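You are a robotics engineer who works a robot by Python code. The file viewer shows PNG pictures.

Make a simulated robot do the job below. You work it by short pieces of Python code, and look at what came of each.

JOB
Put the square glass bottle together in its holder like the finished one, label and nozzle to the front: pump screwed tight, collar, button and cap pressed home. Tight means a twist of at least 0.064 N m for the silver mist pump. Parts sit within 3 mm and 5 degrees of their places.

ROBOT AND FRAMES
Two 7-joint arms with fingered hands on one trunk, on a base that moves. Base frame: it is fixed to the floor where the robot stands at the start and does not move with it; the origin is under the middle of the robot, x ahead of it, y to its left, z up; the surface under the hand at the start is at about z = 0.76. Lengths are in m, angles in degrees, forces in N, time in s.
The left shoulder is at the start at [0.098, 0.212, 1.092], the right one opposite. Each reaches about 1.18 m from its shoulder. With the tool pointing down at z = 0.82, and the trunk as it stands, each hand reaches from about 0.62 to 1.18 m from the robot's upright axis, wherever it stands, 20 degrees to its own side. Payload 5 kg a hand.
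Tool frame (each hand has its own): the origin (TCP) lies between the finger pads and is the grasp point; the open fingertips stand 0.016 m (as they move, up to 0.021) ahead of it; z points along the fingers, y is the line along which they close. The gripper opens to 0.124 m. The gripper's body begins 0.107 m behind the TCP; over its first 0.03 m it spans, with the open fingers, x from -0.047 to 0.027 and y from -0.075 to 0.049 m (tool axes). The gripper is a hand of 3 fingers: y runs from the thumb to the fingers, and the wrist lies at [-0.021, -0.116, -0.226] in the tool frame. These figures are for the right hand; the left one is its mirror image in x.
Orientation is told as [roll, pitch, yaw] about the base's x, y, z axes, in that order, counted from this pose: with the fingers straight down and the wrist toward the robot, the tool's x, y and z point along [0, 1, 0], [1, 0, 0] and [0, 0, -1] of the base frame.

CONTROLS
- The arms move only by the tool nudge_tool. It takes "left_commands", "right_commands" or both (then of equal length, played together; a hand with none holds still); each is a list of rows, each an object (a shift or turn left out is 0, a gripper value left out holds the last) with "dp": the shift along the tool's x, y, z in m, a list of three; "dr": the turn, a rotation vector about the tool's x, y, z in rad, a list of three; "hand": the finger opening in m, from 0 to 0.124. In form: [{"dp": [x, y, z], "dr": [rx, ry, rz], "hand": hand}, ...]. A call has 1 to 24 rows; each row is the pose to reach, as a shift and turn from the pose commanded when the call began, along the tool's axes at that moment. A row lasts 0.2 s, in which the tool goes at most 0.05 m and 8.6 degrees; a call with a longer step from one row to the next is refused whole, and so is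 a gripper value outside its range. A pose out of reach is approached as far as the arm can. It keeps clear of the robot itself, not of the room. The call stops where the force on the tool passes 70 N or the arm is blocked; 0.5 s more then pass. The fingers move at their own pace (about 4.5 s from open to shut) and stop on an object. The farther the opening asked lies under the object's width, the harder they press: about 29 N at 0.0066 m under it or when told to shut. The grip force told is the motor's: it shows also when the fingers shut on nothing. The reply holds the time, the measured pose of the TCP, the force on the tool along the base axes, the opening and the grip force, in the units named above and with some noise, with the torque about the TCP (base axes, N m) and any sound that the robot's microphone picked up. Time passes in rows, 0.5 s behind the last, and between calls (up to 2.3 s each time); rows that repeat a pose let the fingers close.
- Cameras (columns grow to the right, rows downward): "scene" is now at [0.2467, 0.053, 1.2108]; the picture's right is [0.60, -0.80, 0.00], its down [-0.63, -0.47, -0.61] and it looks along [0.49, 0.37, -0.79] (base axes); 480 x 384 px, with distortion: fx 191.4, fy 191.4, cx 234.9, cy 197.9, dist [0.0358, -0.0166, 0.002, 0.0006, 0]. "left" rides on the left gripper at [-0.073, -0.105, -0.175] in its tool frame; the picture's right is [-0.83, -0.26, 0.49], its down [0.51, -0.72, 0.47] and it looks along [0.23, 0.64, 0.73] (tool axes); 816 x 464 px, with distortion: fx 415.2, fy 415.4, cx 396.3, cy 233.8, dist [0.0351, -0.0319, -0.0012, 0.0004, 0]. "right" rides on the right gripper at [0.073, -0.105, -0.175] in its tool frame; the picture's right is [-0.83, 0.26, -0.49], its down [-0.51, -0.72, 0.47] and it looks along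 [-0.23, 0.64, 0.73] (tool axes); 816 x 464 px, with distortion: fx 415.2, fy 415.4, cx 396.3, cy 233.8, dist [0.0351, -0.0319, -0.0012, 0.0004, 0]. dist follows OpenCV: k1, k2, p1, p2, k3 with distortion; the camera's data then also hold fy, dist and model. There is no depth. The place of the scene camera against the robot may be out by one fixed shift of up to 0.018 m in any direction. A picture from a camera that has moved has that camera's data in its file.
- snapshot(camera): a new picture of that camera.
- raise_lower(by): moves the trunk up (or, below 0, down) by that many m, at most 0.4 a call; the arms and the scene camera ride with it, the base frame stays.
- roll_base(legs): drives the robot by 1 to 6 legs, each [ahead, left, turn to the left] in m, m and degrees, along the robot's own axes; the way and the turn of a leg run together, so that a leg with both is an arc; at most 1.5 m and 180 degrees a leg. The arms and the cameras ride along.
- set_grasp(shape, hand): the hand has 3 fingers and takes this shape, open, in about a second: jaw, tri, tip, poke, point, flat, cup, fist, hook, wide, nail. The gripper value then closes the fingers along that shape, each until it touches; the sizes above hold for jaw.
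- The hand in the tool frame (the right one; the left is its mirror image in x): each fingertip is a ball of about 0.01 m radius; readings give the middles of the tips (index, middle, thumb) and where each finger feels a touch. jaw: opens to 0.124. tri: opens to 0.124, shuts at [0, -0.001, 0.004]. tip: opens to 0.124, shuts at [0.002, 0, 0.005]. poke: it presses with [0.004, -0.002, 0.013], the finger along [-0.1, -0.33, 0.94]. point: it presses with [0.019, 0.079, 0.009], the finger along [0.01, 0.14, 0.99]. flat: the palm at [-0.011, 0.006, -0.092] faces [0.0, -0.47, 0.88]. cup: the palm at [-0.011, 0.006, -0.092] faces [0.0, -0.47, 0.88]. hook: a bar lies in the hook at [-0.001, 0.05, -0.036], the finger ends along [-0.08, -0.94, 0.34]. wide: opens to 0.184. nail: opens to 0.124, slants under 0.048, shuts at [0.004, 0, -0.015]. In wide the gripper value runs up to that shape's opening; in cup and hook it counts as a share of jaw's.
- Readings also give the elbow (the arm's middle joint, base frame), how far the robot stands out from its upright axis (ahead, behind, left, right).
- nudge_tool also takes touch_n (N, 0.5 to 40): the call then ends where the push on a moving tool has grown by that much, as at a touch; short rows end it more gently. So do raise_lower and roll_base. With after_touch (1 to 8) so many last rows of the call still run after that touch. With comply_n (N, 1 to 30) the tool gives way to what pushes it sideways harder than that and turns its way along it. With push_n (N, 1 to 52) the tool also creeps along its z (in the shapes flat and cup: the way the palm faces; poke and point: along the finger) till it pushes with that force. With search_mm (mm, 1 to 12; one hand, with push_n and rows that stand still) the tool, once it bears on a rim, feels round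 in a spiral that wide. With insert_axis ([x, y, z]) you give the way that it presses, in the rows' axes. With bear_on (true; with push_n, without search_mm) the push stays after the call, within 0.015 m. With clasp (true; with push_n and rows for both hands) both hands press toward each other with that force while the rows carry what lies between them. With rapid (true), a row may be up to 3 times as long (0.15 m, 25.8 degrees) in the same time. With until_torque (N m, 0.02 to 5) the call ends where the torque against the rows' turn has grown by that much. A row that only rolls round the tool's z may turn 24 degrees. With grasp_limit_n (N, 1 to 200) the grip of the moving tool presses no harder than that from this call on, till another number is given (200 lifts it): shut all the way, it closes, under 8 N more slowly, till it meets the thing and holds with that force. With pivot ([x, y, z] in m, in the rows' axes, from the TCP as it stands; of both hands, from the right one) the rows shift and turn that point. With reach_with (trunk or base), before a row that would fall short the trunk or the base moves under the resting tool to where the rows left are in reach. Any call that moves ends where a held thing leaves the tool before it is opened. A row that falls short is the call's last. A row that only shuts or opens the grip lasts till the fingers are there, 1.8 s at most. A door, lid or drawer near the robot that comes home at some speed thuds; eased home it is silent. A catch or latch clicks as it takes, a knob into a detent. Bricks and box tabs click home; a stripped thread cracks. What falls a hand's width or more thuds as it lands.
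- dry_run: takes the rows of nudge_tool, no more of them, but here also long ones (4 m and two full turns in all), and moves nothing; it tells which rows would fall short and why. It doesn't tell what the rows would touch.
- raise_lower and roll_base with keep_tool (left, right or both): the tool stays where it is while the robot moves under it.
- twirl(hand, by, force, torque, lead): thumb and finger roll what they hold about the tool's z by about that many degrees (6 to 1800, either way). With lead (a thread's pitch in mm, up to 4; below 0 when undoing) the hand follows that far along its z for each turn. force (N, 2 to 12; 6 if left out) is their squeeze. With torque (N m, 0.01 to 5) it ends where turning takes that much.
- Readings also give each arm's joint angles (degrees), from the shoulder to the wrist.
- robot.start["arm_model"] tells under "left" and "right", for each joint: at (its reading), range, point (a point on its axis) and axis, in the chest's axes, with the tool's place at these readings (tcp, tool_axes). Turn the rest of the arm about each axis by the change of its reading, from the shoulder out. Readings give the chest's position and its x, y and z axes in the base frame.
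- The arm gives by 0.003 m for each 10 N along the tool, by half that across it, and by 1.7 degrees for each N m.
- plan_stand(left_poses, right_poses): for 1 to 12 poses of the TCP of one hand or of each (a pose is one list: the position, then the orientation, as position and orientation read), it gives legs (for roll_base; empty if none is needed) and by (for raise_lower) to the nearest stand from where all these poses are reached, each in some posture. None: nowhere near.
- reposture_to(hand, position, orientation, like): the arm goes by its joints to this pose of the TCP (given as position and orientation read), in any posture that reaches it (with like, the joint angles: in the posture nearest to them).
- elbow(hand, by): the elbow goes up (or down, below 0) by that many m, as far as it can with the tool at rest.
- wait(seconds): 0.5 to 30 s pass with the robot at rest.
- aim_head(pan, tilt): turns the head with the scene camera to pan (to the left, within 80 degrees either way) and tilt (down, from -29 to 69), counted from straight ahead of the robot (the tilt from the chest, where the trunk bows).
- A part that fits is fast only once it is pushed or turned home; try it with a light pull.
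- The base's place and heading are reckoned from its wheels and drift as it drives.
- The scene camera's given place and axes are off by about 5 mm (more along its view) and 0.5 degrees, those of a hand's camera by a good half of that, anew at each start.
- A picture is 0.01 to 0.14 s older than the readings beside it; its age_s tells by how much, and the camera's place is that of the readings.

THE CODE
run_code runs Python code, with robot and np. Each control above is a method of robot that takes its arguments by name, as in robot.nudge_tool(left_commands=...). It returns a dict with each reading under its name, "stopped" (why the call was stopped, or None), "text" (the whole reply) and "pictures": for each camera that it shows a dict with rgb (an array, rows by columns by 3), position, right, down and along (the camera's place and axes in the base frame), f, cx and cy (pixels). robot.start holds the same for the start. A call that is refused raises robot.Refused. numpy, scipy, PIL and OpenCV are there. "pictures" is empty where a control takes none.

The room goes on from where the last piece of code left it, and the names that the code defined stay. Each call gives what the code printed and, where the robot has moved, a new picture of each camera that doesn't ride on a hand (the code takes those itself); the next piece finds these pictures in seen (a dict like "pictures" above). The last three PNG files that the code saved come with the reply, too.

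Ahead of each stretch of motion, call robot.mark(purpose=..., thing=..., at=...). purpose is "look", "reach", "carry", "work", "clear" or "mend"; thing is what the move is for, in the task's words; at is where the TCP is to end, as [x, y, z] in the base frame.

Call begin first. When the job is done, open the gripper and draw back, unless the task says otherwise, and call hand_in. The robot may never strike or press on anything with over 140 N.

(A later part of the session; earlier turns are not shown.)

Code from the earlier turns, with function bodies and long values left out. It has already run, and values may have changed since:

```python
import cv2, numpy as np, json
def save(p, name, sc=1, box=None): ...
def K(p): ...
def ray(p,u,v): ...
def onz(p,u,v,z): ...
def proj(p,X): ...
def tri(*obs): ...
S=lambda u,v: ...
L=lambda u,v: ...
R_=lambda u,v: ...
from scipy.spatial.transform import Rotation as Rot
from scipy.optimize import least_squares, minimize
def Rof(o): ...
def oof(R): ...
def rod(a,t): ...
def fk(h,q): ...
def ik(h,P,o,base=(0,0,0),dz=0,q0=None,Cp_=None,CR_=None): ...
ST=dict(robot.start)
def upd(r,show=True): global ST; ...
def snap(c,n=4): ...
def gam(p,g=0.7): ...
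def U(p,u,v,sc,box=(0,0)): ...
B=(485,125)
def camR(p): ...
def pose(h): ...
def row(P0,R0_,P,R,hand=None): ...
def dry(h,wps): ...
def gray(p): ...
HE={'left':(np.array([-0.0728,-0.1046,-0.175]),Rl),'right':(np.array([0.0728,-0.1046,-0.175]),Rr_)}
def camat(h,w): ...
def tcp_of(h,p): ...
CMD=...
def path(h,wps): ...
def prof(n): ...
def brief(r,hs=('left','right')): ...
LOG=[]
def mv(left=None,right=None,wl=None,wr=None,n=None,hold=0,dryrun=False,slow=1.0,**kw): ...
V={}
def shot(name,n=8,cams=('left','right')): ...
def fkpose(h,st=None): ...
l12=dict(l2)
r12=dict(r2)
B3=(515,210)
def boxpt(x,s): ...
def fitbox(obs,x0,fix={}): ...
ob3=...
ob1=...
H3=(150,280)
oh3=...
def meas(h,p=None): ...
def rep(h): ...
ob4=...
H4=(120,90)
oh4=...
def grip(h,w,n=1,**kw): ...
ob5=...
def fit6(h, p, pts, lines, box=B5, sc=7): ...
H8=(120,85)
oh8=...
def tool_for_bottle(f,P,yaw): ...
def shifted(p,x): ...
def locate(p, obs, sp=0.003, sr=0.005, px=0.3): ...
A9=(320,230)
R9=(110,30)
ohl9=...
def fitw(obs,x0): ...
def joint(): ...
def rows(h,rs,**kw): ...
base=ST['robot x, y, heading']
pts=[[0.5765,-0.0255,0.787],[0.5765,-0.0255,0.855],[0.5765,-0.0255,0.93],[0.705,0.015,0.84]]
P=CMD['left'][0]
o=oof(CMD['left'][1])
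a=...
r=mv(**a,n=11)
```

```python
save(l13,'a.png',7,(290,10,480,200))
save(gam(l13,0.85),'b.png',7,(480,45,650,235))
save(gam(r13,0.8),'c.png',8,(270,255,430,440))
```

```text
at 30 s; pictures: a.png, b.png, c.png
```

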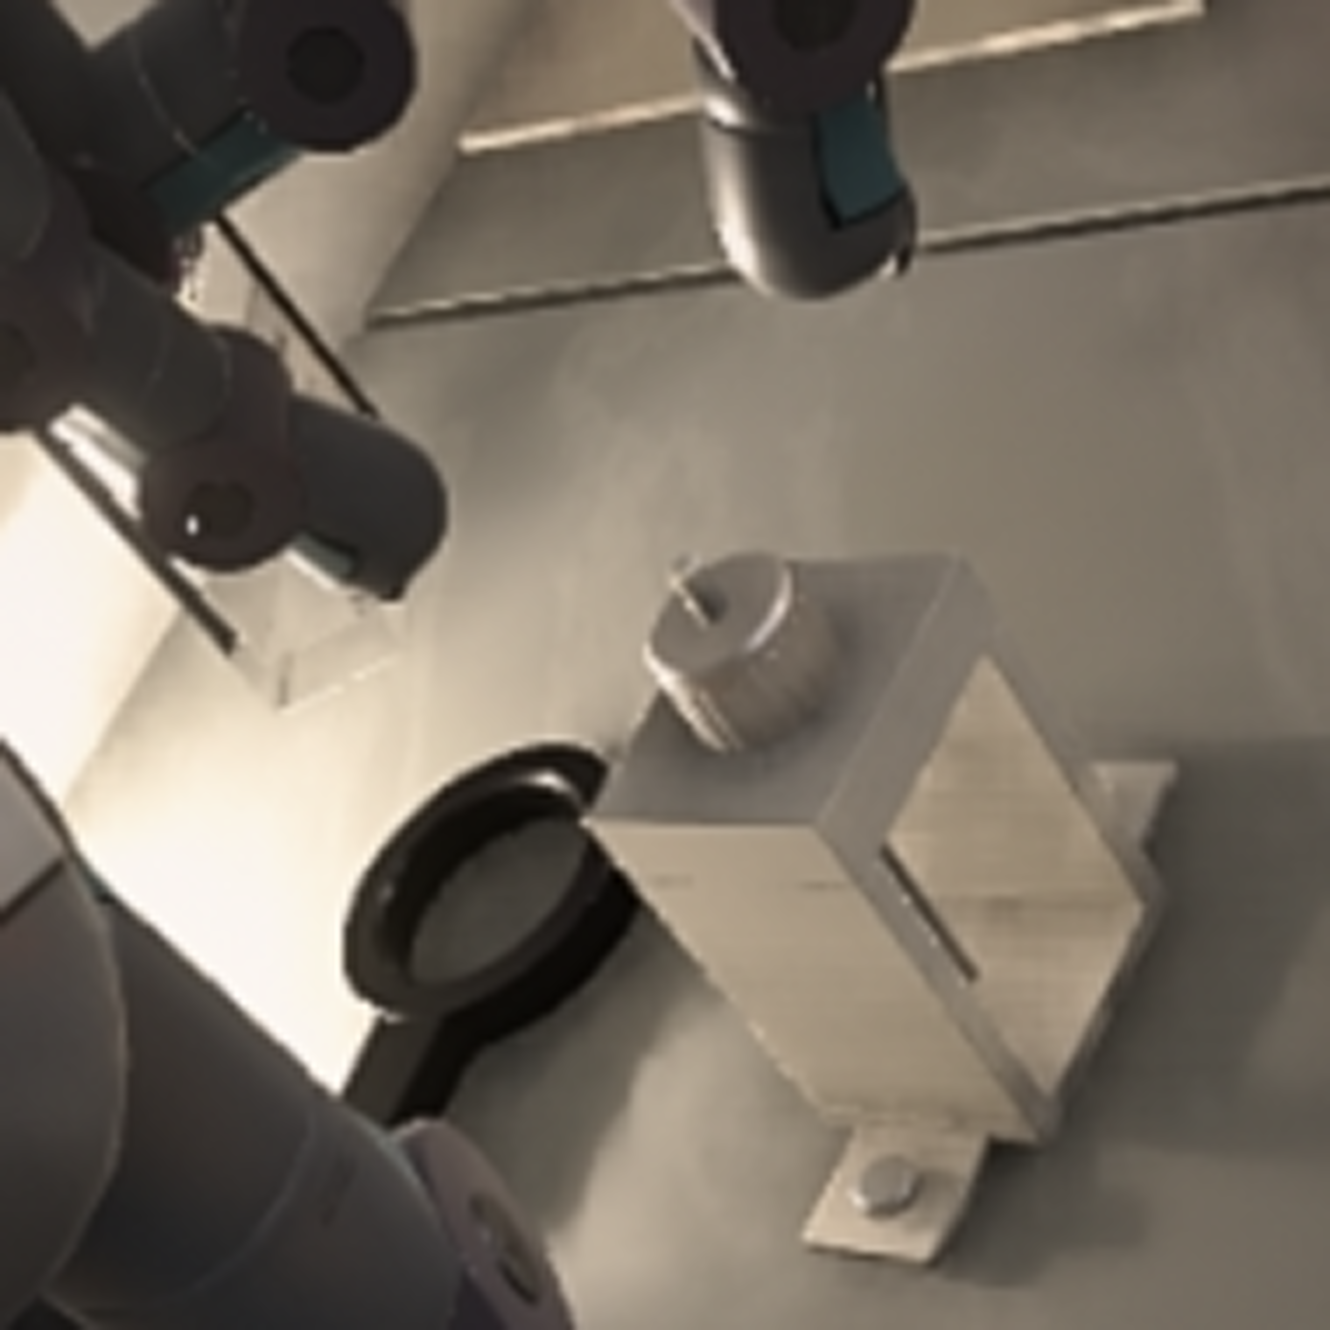

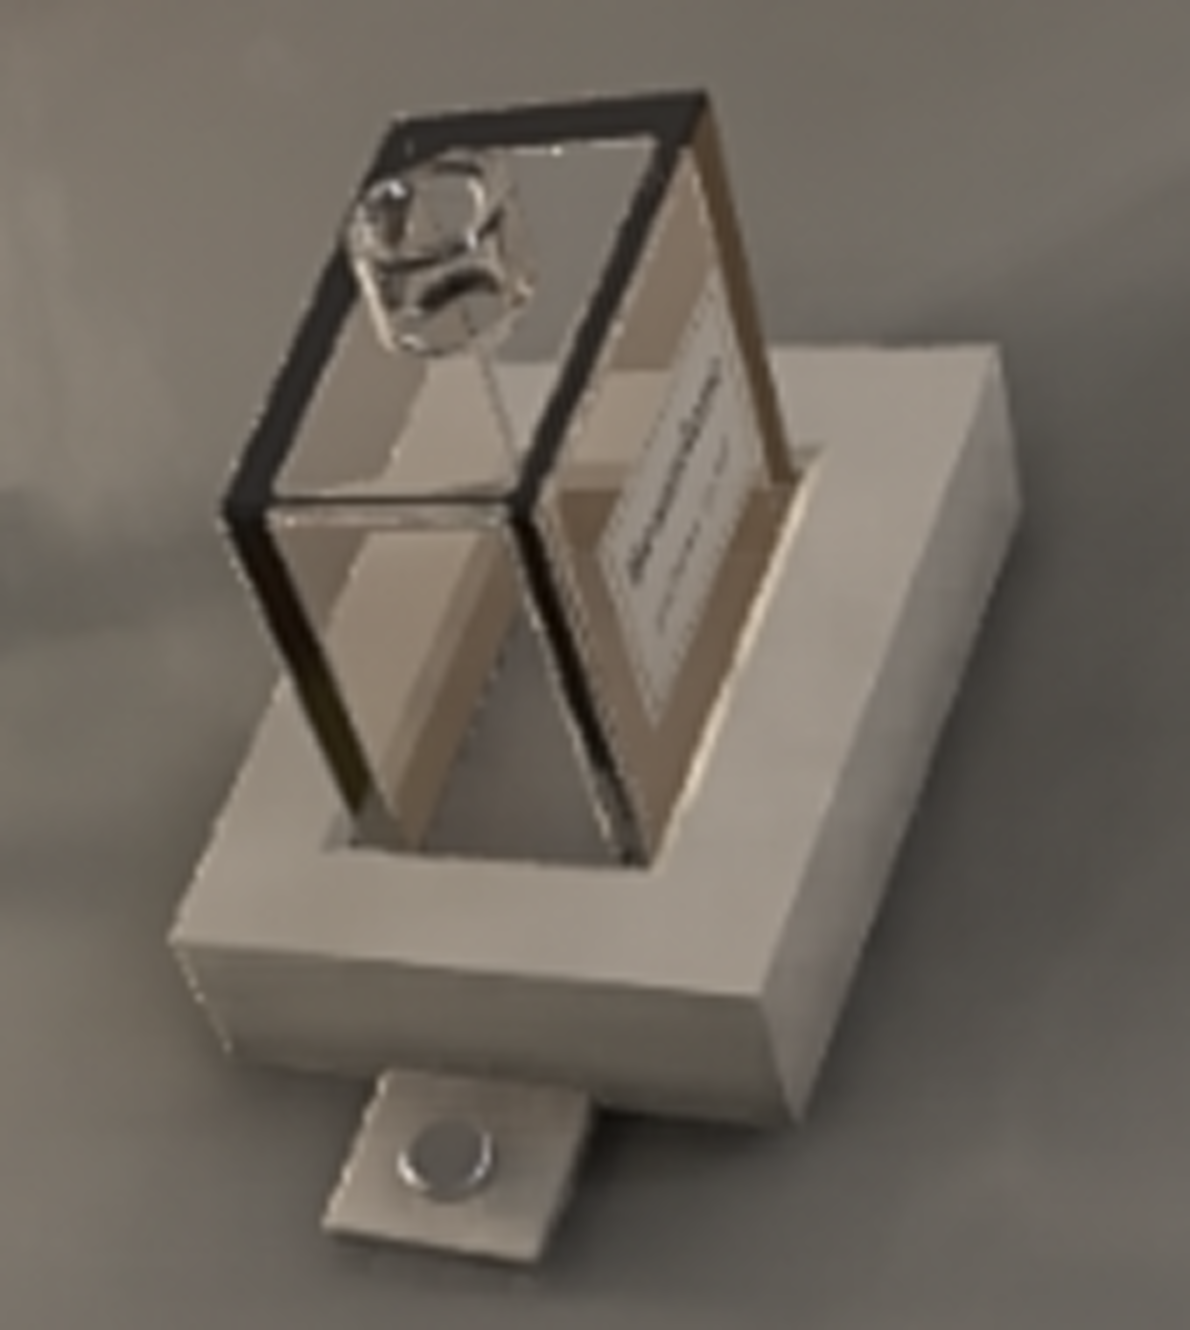

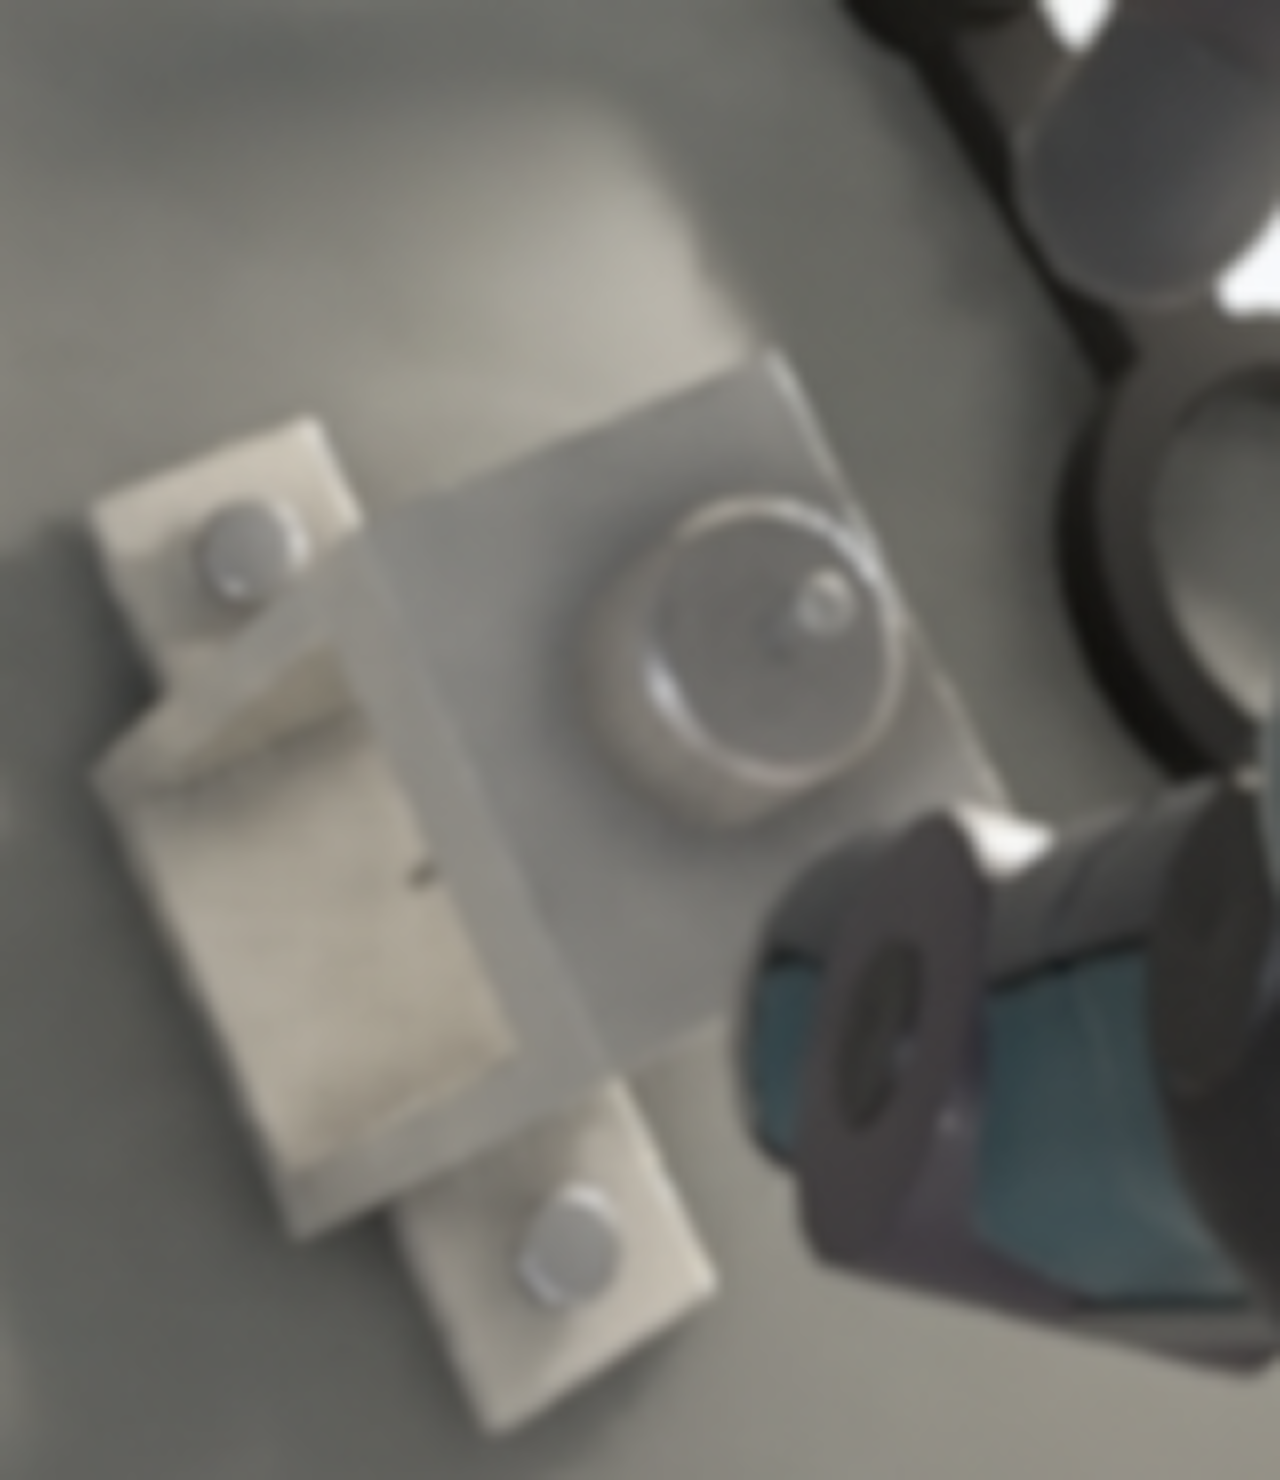

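```python
save(gam(r13,0.8),'a.png',5,(0,215,230,464))
save(gam(r13,0.8),'b.png',4,(0,100,330,240))
save(gam(l13,0.85),'c.png',6,(400,220,540,440))
```

```text
at 30 s; pictures: a.png, b.png, c.png
```

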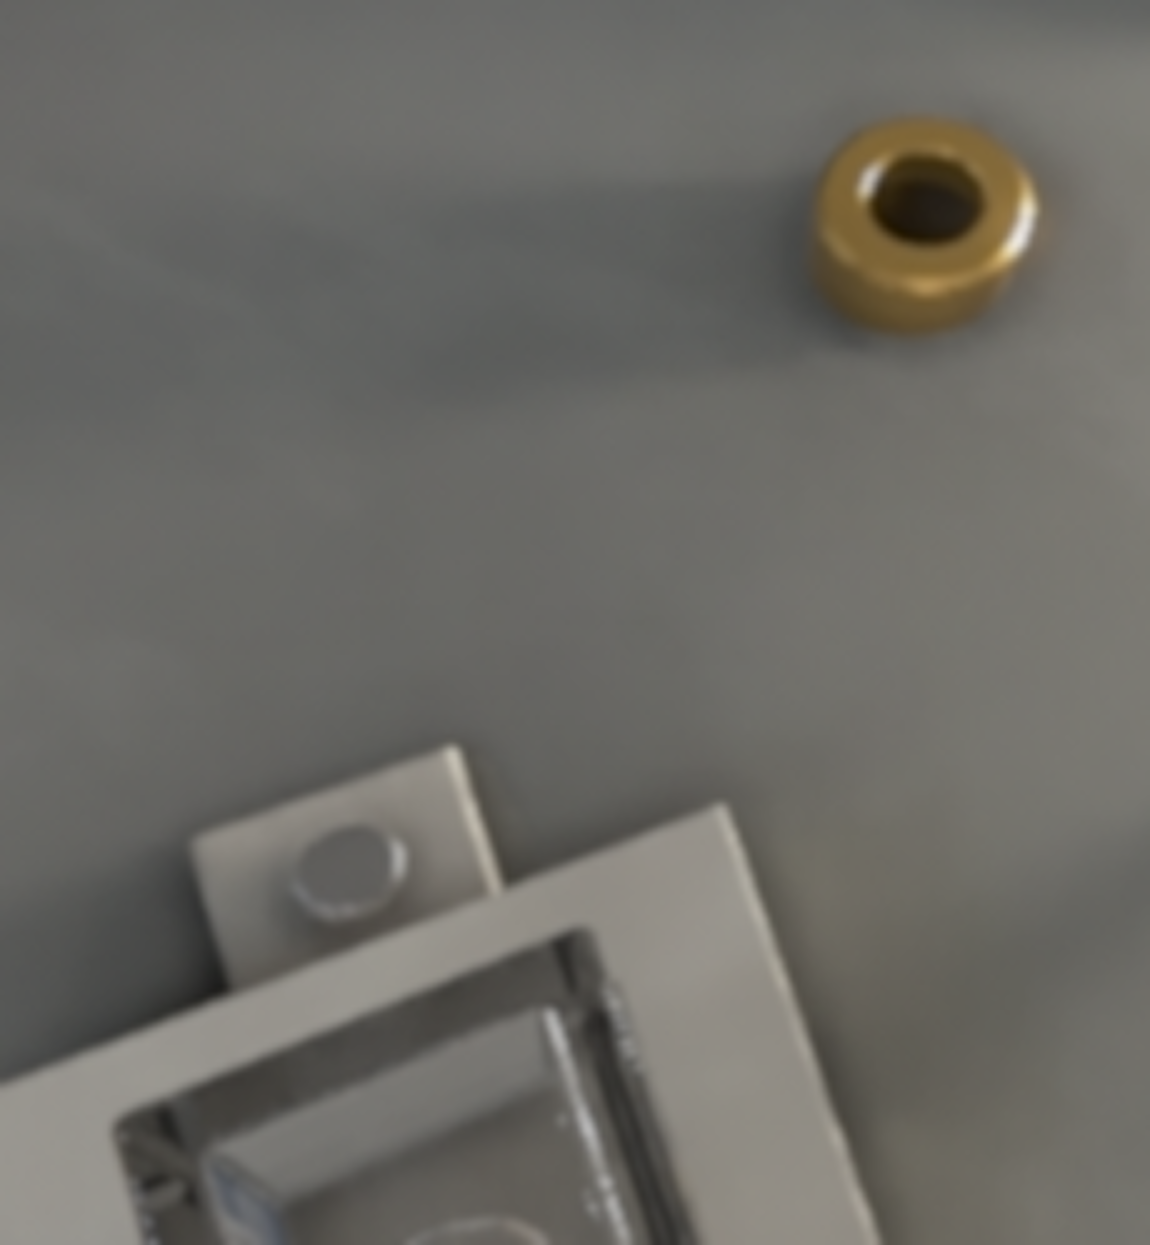

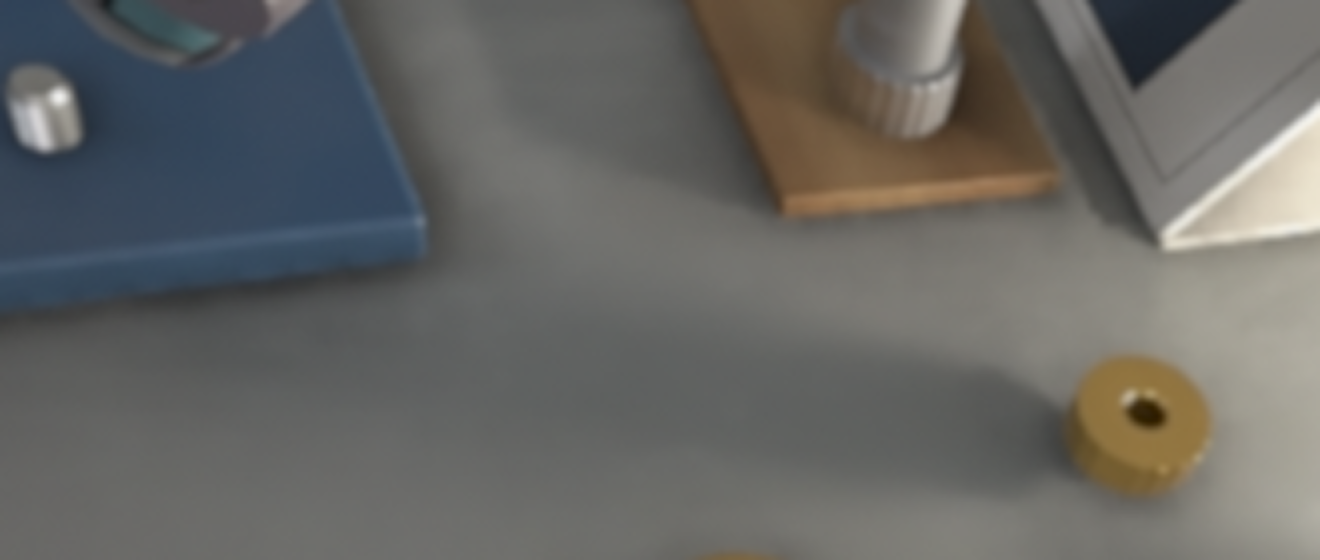

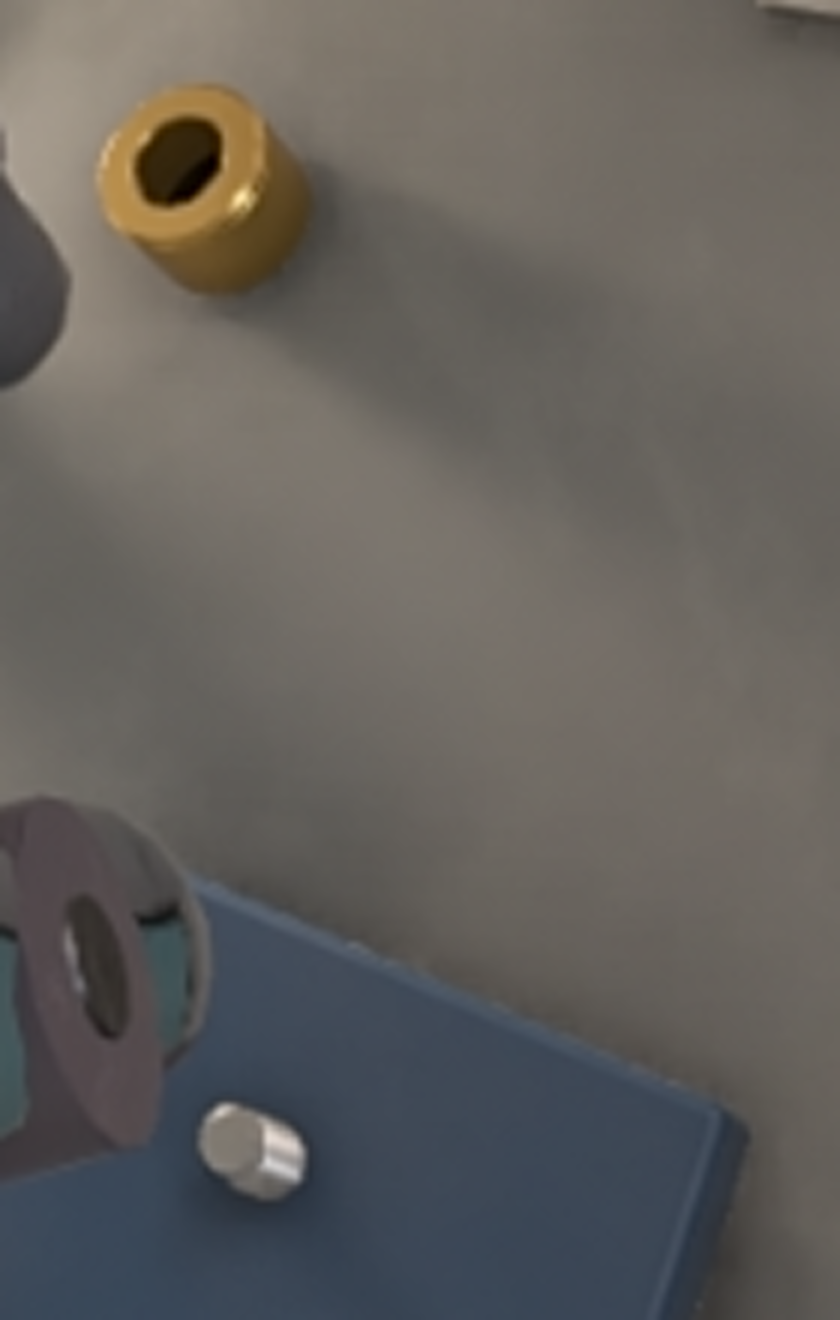

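```python
l12['cam']='left';r12['cam']='right';V['l12']=l12;V['r12']=r12
PRE={'l12','r12','l3','r3','l4','r4','l5','l6','l7'}
OB=[]
def add(view,sc,box,**pts):
    for k,(u,v) in pts.items(): OB.append((view,k,*U(None,u,v,sc,box)[1:],0.35 if sc>=4 else 0.7))
def addbox(view,pre,ob):
    for s,o in ob: OB.append((view,pre+('F' if s[0]>0 else 'N')+('L' if s[1]>0 else 'R')+('t' if s[2] else 'b'),o[1],o[2],0.35 if s[2] else 0.5))
addbox('l12','b0',ob1);addbox('l3','b0',ob3);addbox('l4','b0',ob4);addbox('l5','b0',ob5)
addbox('r3','h',oh3);addbox('r4','h',oh4);addbox('r8','h',oh8);addbox('l9','h',ohl9)
add('l12',9,B,cap=(829,203),btn=(182,558));add('l3',9,B3,cap=(1201,205),btn=(252,148),noz=(319,155))
add('l4',20,(500,220),btn=(387,358),noz=(545,477));add('l4',1.5,(0,0),cap=(902,486),sieve=(881,273),yel=(1047,333));add('l5',1.5,(0,0),cap=(869,407),sieve=(852,173),yel=(1052,222))
add('l3',1.5,(0,0),sieve=(844,257),yel=(971,237));add('l12',1.5,(0,0),sieve=(743,225),yel=(815,175),peg=(1157,108))
add('r12',7,(240,290),collar=(200,697),ptop=(1060,494),stem=(1080,480),nut=(275,157),sL=(688,525));add('r12',1.5,(0,0),peg=(188,625),stop=(507,329))
add('r3',8,(160,185),collar=(183,282),ptop=(1297,222),stem=(1317,187),tube=(1112,490),sL=(905,355),sR=(1302,631),sFRt=(1471,283),sFLt=(1195,84));add('r3',8,H3,hL=(207,291),hR=(1008,793))
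add('r3',1.5,(0,0),nut=(326,240),stop=(461,153),fin=(685,219))
add('r4',5,(250,20),ptop=(360,190),stem=(373,157),tube=(242,445),fin=(1145,168),sR=(343,563),sNLt=(187,188));add('r4',8,H4,hR=(962,900))
add('r8',8,H8,hR=(950,892))
add('r8',6,R9,bNLt=(342,286),bFLt=(551,223),bNRt=(632,576))
add('l11',5,A9,hNRt=(641,182),hNRb=(726,263),hNLt=(915,834),hNLb=(993,879),hL=(754,1103),bNRt=(346,173),bNLt=(483,625))
add('l8',1.5,(0,0),nut=(1204,407),peg=(818,677))
add('l13',7,(290,10),ptop=(717,613),stem=(682,567),tube=(975,978),sL=(884,1181),sFLt=(583,820),sNLt=(817,828),sNRt=(960,555))
add('l13',7,(480,45),bNRt=(708,88),bFRt=(392,119),bFLt=(218,507),bNLt=(536,511),hNRt=(998,344),hNRb=(1022,508),hNLt=(762,998),hNLb=(800,1128),hFLt=(167,938),hFLb=(230,1057),hL=(444,1152))
add('l13',6,(400,220),collar=(179,161),peg=(230,1140))
add('r13',8,(270,255),ptop=(780,634),stem=(826,601),tube=(417,881),sL=(254,549),sR=(574,1246),sFLt=(775,342),sNRt=(617,1072))
add('r13',5,(0,215),collar=(925,196),hL=(350,870),hFLt=(725,800),bFLt=(593,921),bNLt=(107,1117))
add('r13',4,(0,100),nut=(1144,408),peg=(38,86));add('r13',1.5,(0,0),stop=(655,282))
def prior(v):
    p=V[v];h=p['cam'];a=tcp_of(h,p)
    if 'st' in p:
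        b=(np.array(p['st'][h+'_position']),Rof(p['st'][h+'_orientation']))
        return (a[0]+b[0])/2,Rot.from_matrix([a[1],b[1]]).mean().as_matrix()
    return a
def fproj(p,c):
    x,y=c[:,0]/c[:,2],c[:,1]/c[:,2];k1,k2,p1,p2,_=p['dist'];r2=x*x+y*y;s=1+k1*r2+k2*r2*r2
    return np.c_[p['f']*(x*s+2*p1*x*y+p2*(r2+2*x*x))+p['cx'],p['fy']*(y*s+p1*(r2+2*y*y)+2*p2*x*y)+p['cy']]
rv=lambda x:cv2.Rodrigues(np.array(x,float))[0]
LM={};CV={};TP={};HEc={}
def ba(show=True):
    views=sorted({o[0] for o in OB});cnt={}
    for o in OB: cnt.setdefault(o[1],set()).add(o[0])
    names=sorted(k for k in cnt if len(cnt[k])>=2);ob=[o for o in OB if o[1] in names]
    pr={v:prior(v) for v in views};ni={k:i for i,k in enumerate(names)}
    X0=np.array([tri(*[(V[o[0]],o[2],o[3]) for o in ob if o[1]==k])[0] for k in names])
    per={v:(np.array([ni[o[1]] for o in ob if o[0]==v]),np.array([o[2:4] for o in ob if o[0]==v]),np.array([o[4] for o in ob if o[0]==v])) for v in views}
    nv=len(views)
    def he(x,h):
        e=x[:6] if h=='left' else x[6:12];return HE[h][0]+e[:3],rv(e[3:])@HE[h][1]
    def tp(x,i):
        v=views[i];d=x[15+6*i:21+6*i];P=pr[v][0]+d[:3];R=rv(d[3:])@pr[v][1]
        if v in PRE:
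            Rb=rod([0,0,1],x[14]);c=np.array([-0.18,-0.05,0]);P=Rb@(P-c)+c+[x[12],x[13],0];R=Rb@R
        return P,R
    def res(x):
        X=x[15+6*nv:].reshape(-1,3);o=[]
        for i,v in enumerate(views):
            P,R=tp(x,i);t,Rc=he(x,V[v]['cam']);idx,uv,sg=per[v]
            o.append(((fproj(V[v],(X[idx]-P-R@t)@(R@Rc))-uv)/sg[:,None]).ravel())
        sg=np.r_[[0.002]*3,[0.004]*3,[0.002]*3,[0.004]*3,0.002,0.002,0.004,([0.0006]*3+[0.0015]*3)*nv]
        return np.r_[np.concatenate(o),x[:15+6*nv]/sg]
    s=least_squares(res,np.r_[np.zeros(15+6*nv),X0.ravel()],x_scale=1e-3,loss='soft_l1',f_scale=2);x=s.x
    sd=np.sqrt(np.diag(np.linalg.inv(s.jac.T@s.jac)))
    for k in names: LM[k]=x[15+6*nv+3*ni[k]:][:3].copy()
    for h in HE: HEc[h]=he(x,h)
    for i,v in enumerate(views):
        P,R=tp(x,i);t,Rc=he(x,V[v]['cam']);q=dict(V[v]);M=R@Rc;q.update(position=P+R@t,right=M[:,0],down=M[:,1],along=M[:,2]);CV[v]=q;TP[v]=(P,R)
        idx,uv,sg=per[v];e=np.linalg.norm(proj(q,[LM[names[j]] for j in idx])-uv,axis=1)
        if show: print(v,(x[15+6*i:18+6*i]*1000).round(1),np.degrees(x[18+6*i:21+6*i]).round(2),'err',e.mean().round(2),[(names[j],round(float(ee),1)) for j,ee in zip(idx,e) if ee>1])
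    print('HE left',(x[:3]*1000).round(1),np.degrees(x[3:6]).round(2),'sd',(sd[:3]*1000).round(1),'right',(x[6:9]*1000).round(1),np.degrees(x[9:12]).round(2),'sd',(sd[6:9]*1000).round(1),'pre',x[12:15]*1000)
ba()
for k in LM: print(k,LM[k])
print('neck xy',(LM['bNRt']+LM['bFLt'])/2)
P,R=TP['r13'];print('r13 tcp',P,oof(R),'pump in tool',R.T@(LM['ptop']-P))
tips=np.array(r13['st']['right_fingertips'])[[0,2]]@R.T+P
print((proj(CV['l13'],tips)+.5-[290,10])*7,(proj(CV['r13'],tips)+.5-[270,255])*8)
```

```text
l11 [-0.3 -0.1  0.2] [ 0.   -0.01  0.06] err 0.32 []
l12 [ 0.3 -0.   0. ] [ 0.02 -0.04  0.01] err 0.23 []
l13 [0.1 0.2 0. ] [-0.03 -0.03 -0.04] err 0.36 []
l3 [-0.5 -0.2  0.2] [-0.03  0.04 -0.03] err 0.33 []
l4 [ 0.1 -0.1 -0.1] [ 0.03 -0.01  0.  ] err 0.17 []
l5 [ 0.   0.4 -0.3] [-0.02  0.01  0.01] err 0.22 []
l8 [ 0.3 -0.2 -0. ] [-0.01 -0.01  0.01] err 0.13 []
l9 [ 0.3  0.  -0.2] [ 0.03 -0.01  0.01] err 0.31 []
r12 [-0.1  0.1  0.2] [-0.01  0.03 -0.03] err 0.41 [('peg', 1.3)]
r13 [-0.1 -0.1 -0.4] [ 0.07 -0.02  0.03] err 0.24 []
r3 [ 0.  -0.5 -0.6] [-0.01  0.03 -0.03] err 0.36 [('nut', 1.2)]
r4 [0.1 0.3 0.3] [ 0.02  0.   -0.  ] err 0.18 []
r8 [-0.2  0.1  0.5] [-0.01  0.    0.02] err 0.35 [('bFLt', 1.0)]
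HE left [-0.3  0.6  1.4] [-0.08  0.09 -0.14] sd [0.6 0.6 1.6] right [ 1.7 -1.7 -1.3] [-0.04  0.3   0.07] sd [1.1 0.9 1.6] pre [-0.6033  0.6243 -2.2983]
b0FLb [0.4546 0.4449 0.7641]
b0FLt [0.4546 0.4461 0.8331]
b0FRb [0.4442 0.3956 0.7624]
b0FRt [0.4441 0.3957 0.8326]
b0NLb [0.4245 0.453  0.7594]
b0NLt [0.4232 0.4523 0.8322]
b0NRb [0.4138 0.4017 0.7626]
b0NRt [0.4141 0.4021 0.8305]
bFLt [0.5824 0.0059 0.84  ]
bNLt [ 0.5517 -0.0022  0.8399]
bNRt [ 0.5651 -0.0516  0.8405]
btn [0.5251 0.4841 0.7749]
cap [0.5203 0.3897 0.7993]
collar [0.6192 0.1025 0.7782]
fin [ 0.9152 -0.0151  0.873 ]
hFLt [0.5944 0.0259 0.7874]
hFRb [ 0.6121 -0.0592  0.7669]
hFRt [ 0.6154 -0.0558  0.7886]
hL [0.5605 0.0288 0.7671]
hNLb [0.5321 0.0087 0.7614]
hNLt [0.5321 0.0087 0.787 ]
hNRb [ 0.5538 -0.0723  0.7609]
hNRt [ 0.554  -0.0724  0.7868]
hR [ 0.5887 -0.0745  0.7666]
noz [0.5266 0.4776 0.7719]
nut [0.6947 0.1475 0.7782]
peg [0.5257 0.1922 0.7856]
ptop [0.7037 0.0168 0.8421]
sFLt [0.7169 0.0434 0.829 ]
sL [0.6949 0.0496 0.7657]
sNLt [0.6784 0.0329 0.8281]
sNRt [ 0.6905 -0.0091  0.8282]
sR [ 0.712  -0.016   0.7669]
sieve [0.5882 0.4814 0.7807]
stem [0.7036 0.017  0.8501]
stop [0.8573 0.1699 0.7835]
tube [0.7031 0.0167 0.769 ]
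yel [0.6078 0.409  0.7819]
neck xy [ 0.5738 -0.0228  0.8403]
r13 tcp [0.7043 0.0123 0.8818] [-0.0277  0.003  55.2369] pump in tool [0.0031 0.0034 0.0396]
[[387.1541 516.0566]
 [823.5796 205.922 ]] [[1122.0656  179.3784]
 [ 890.4307 1006.2955]]
at 30 s; pictures: none, as the robot has not moved
```

```python
def goal(h,view,Pw,Rw=None):
    # command that brings the true TCP (known in view) to Pw, Rw
    P,R=TP[view];Pc,Rc=CMD[h]
    Rw=R if Rw is None else Rw
    return [*(Pc+Rc@R.T@(np.array(Pw)-P)),*oof(Rc@R.T@Rw)]
Rw=Rof([0,0,55.2])
Pw=np.array([0.7036,0.0168,0.8428])-Rw@[0.0012,-0.001,0]
g=goal('right','r13',Pw,Rw);print(np.round(g,4))
r=mv(right=[[g[0],g[1],g[2]+0.022,*g[3:]],g],wr=0.033,n=8,touch_n=3);rep('right')
shot('14')
save(l14,'a.png',7,(290,10,480,200));save(gam(r14,0.8),'c.png',7,(290,240,470,420))
```

```text
[ 0.7059  0.0187  0.841   0.0277 -0.003  54.9631]
t 32.4 stopped: stopped in row 8 (right hand): the force on the tool changed by as much as was asked; the commanded pose now lies on the row's line, as far along as the tool got
   right_position: [0.7066, 0.0184, 0.8441]
   right_orientation: [0.0, 0.1, 55.1]
   right_force: [-0.3, 0.9, -0.3]
   right_moment: [-0.04, -0.02, 0.02]
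   right_width: 0.032
   right_grip_force: 0.1
   right_shape: tip
   right_fingertips: [[0.0006, 0.026, 0.0056], [-0.0127, -0.0042, -0.0565], [0.0002, -0.027, 0.0036]]
   right_joint angles: [105.3, 16.4, -58.8, 76.7, 68.0, -71.6, -6.7]
   right_elbow: [0.3523, -0.3845, 0.9475]
   right joints allow a turn about the tool's z of: [170.0, -80.0]
   stopped in row 8 (right hand): the force on the tool changed by as much as was asked; the commanded pose now lies on the row's line, as far along as the tool got
right meas [0.7059 0.0181 0.8445] [ 0.02  0.07 55.11] minus cmd [-0.0007 -0.0003  0.0004]
at 32 s; pictures: scene, a.png, c.png
```

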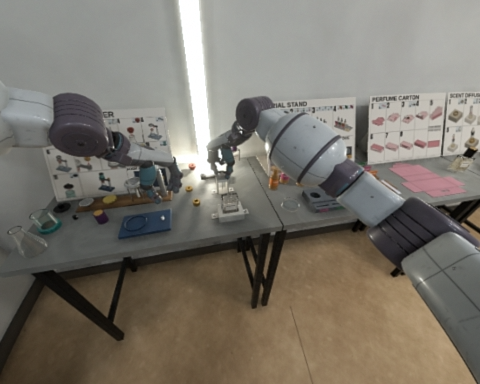

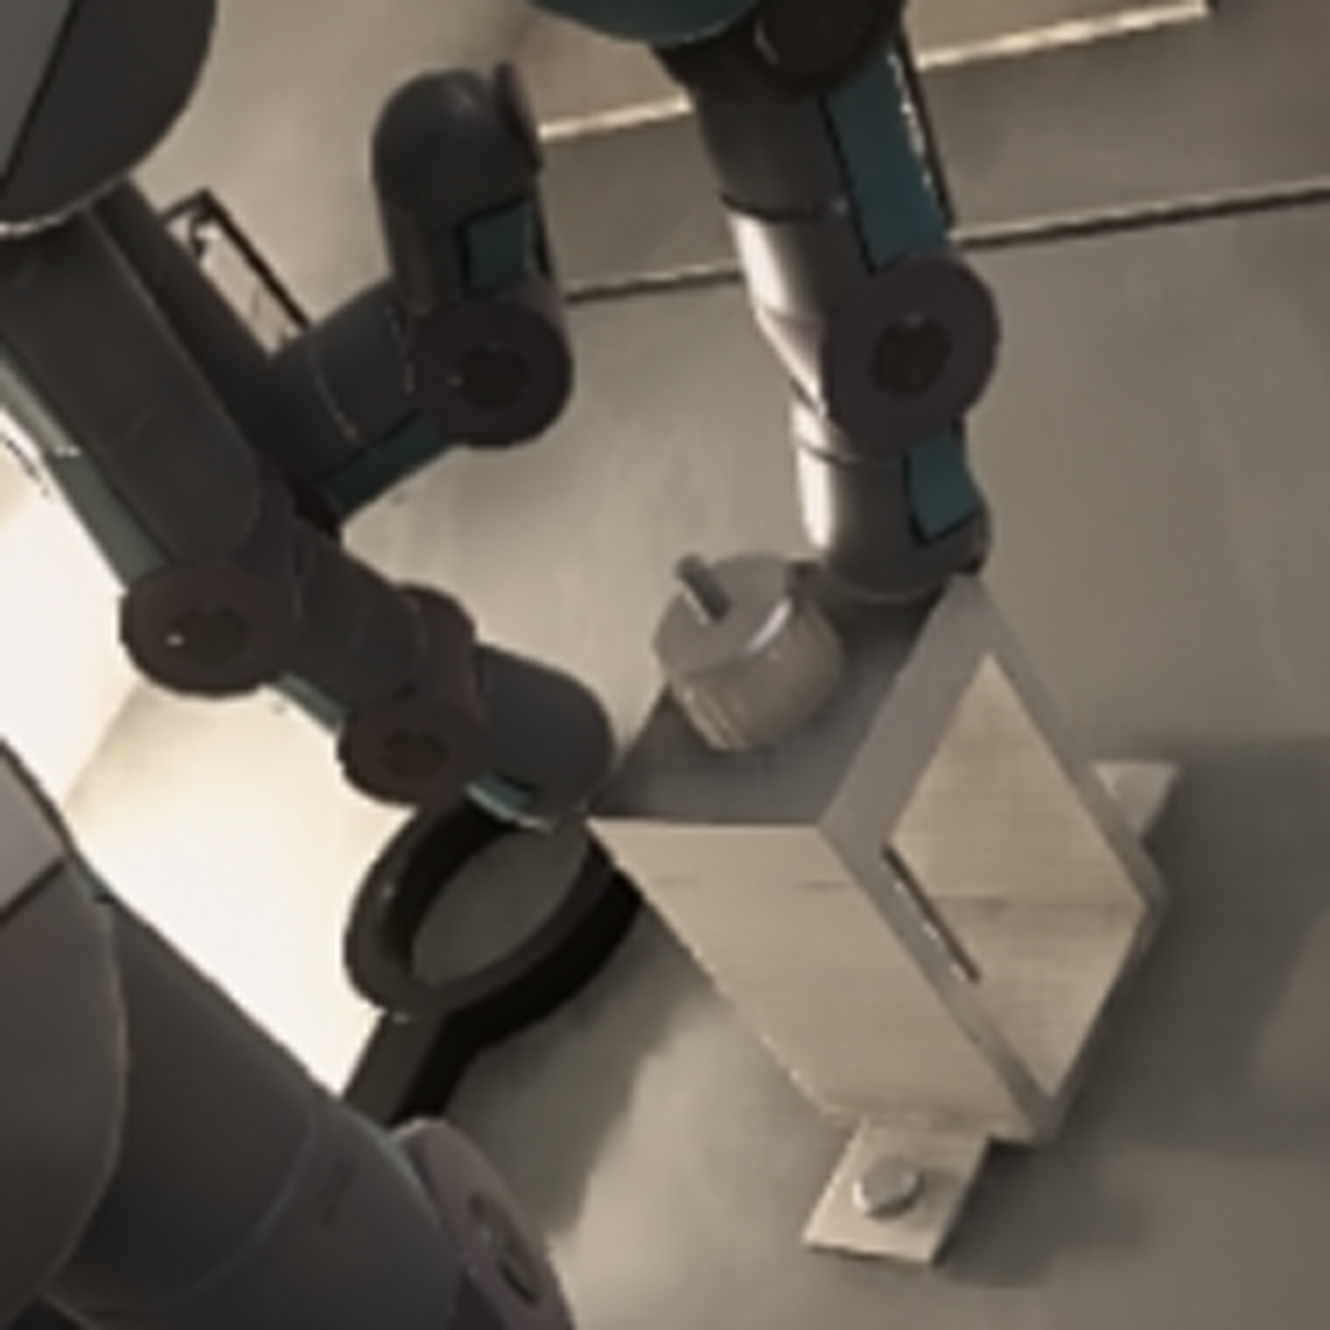

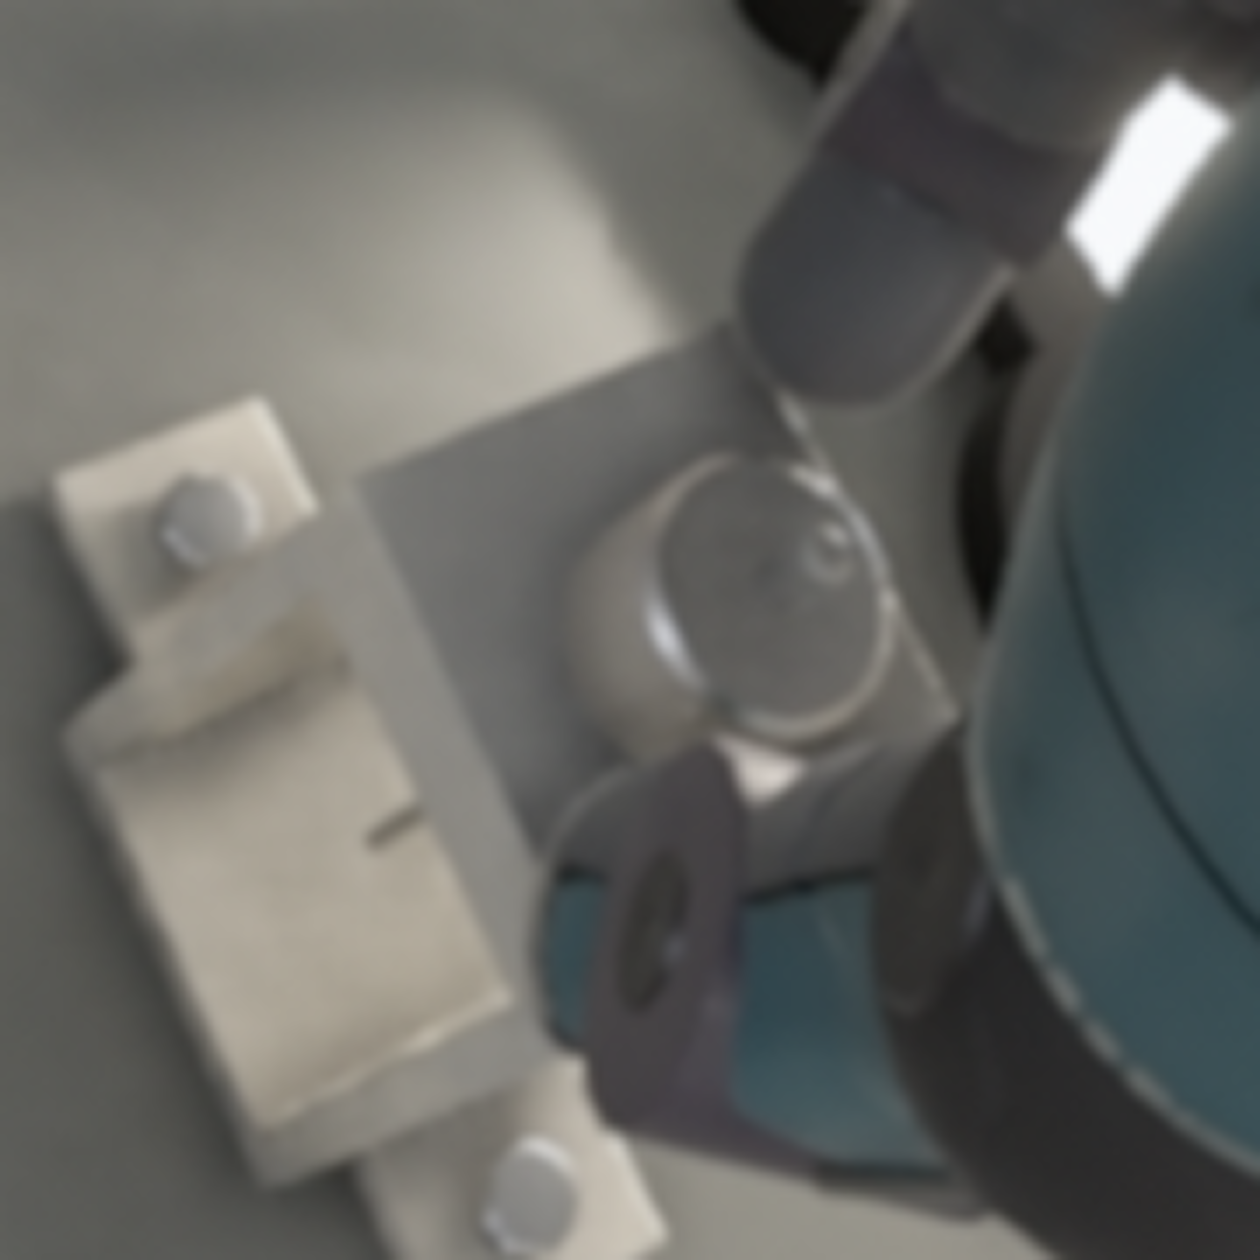

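```python
add('r14',7,(290,240),ptop=(778,588),stem=(829,553),tube=(372,842),sL=(211,517),sR=(531,1197),sFLt=(735,313),sNLt=(352,478),sFRt=(960,716))
ba(False)
P,R=TP['r14'];e=R.T@(LM['ptop']-P);print('tcp',P,oof(R),'pump in tool',e)
tips=np.array(ST['right_fingertips'])[[0,2]]@R.T+P
print((proj(CV['l13'],tips)+.5-[290,10])*7,(proj(CV['r14'],tips)+.5-[290,240])*7)
assert abs(e[0]-0.0008)<0.0012 and abs(e[1])<0.003
r=grip('right',0.0,n=2,grasp_limit_n=7);rep('right')
shot('15')
save(l15,'a.png',7,(290,10,480,200));save(gam(r15,0.8),'c.png',7,(290,240,470,420))
```

```text
HE left [-0.2  0.6  1.4] [-0.07  0.08 -0.15] sd [0.6 0.6 1.6] right [ 2.2 -1.6 -1.3] [0.   0.26 0.11] sd [1.  0.8 1.6] pre [-0.269  -0.0267 -1.5129]
tcp [0.7053 0.0181 0.8443] [-0.116   0.0605 55.0529] pump in tool [ 0.0005 -0.0019  0.0021]
[[547.5334 744.1931]
 [894.2211 513.568 ]] [[841.848  304.9097]
 [676.353  914.7201]]
t 34.5 stopped: stopped in row 2 (right hand): the held thing left the tool; the commanded pose is now the measured one
   right_position: [0.7075, 0.0194, 0.8453]
   right_orientation: [-0.1, -0.1, 54.9]
   right_force: [2.1, 0.0, 1.1]
   right_mean force: [1.46, 0.08, 1.84]
   right_moment: [-0.03, -0.01, -0.06]
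   right_width: 0.0215
   right_grip_force: 7.2
   right_shape: tip
   right_fingertips: [[0.002, 0.022, 0.0057], [-0.0132, -0.0042, -0.0702], [-0.0007, -0.0173, 0.0015]]
   right_touch: [[0.0051, 0.0242, 0.017], -, [0.0006, -0.009, 0.0045]]
   right_joint angles: [105.3, 16.4, -58.8, 76.7, 67.8, -71.4, -6.4]
   right_elbow: [0.3523, -0.3845, 0.9475]
   right joints allow a turn about the tool's z of: [170.0, -80.0]
   stopped in row 2 (right hand): the held thing left the tool; the commanded pose is now the measured one
right meas [0.7071 0.0186 0.8448] [-0.07 -0.14 54.9 ] minus cmd [0.0005 0.0002 0.0007]
at 35 s; pictures: scene, a.png, c.png
```

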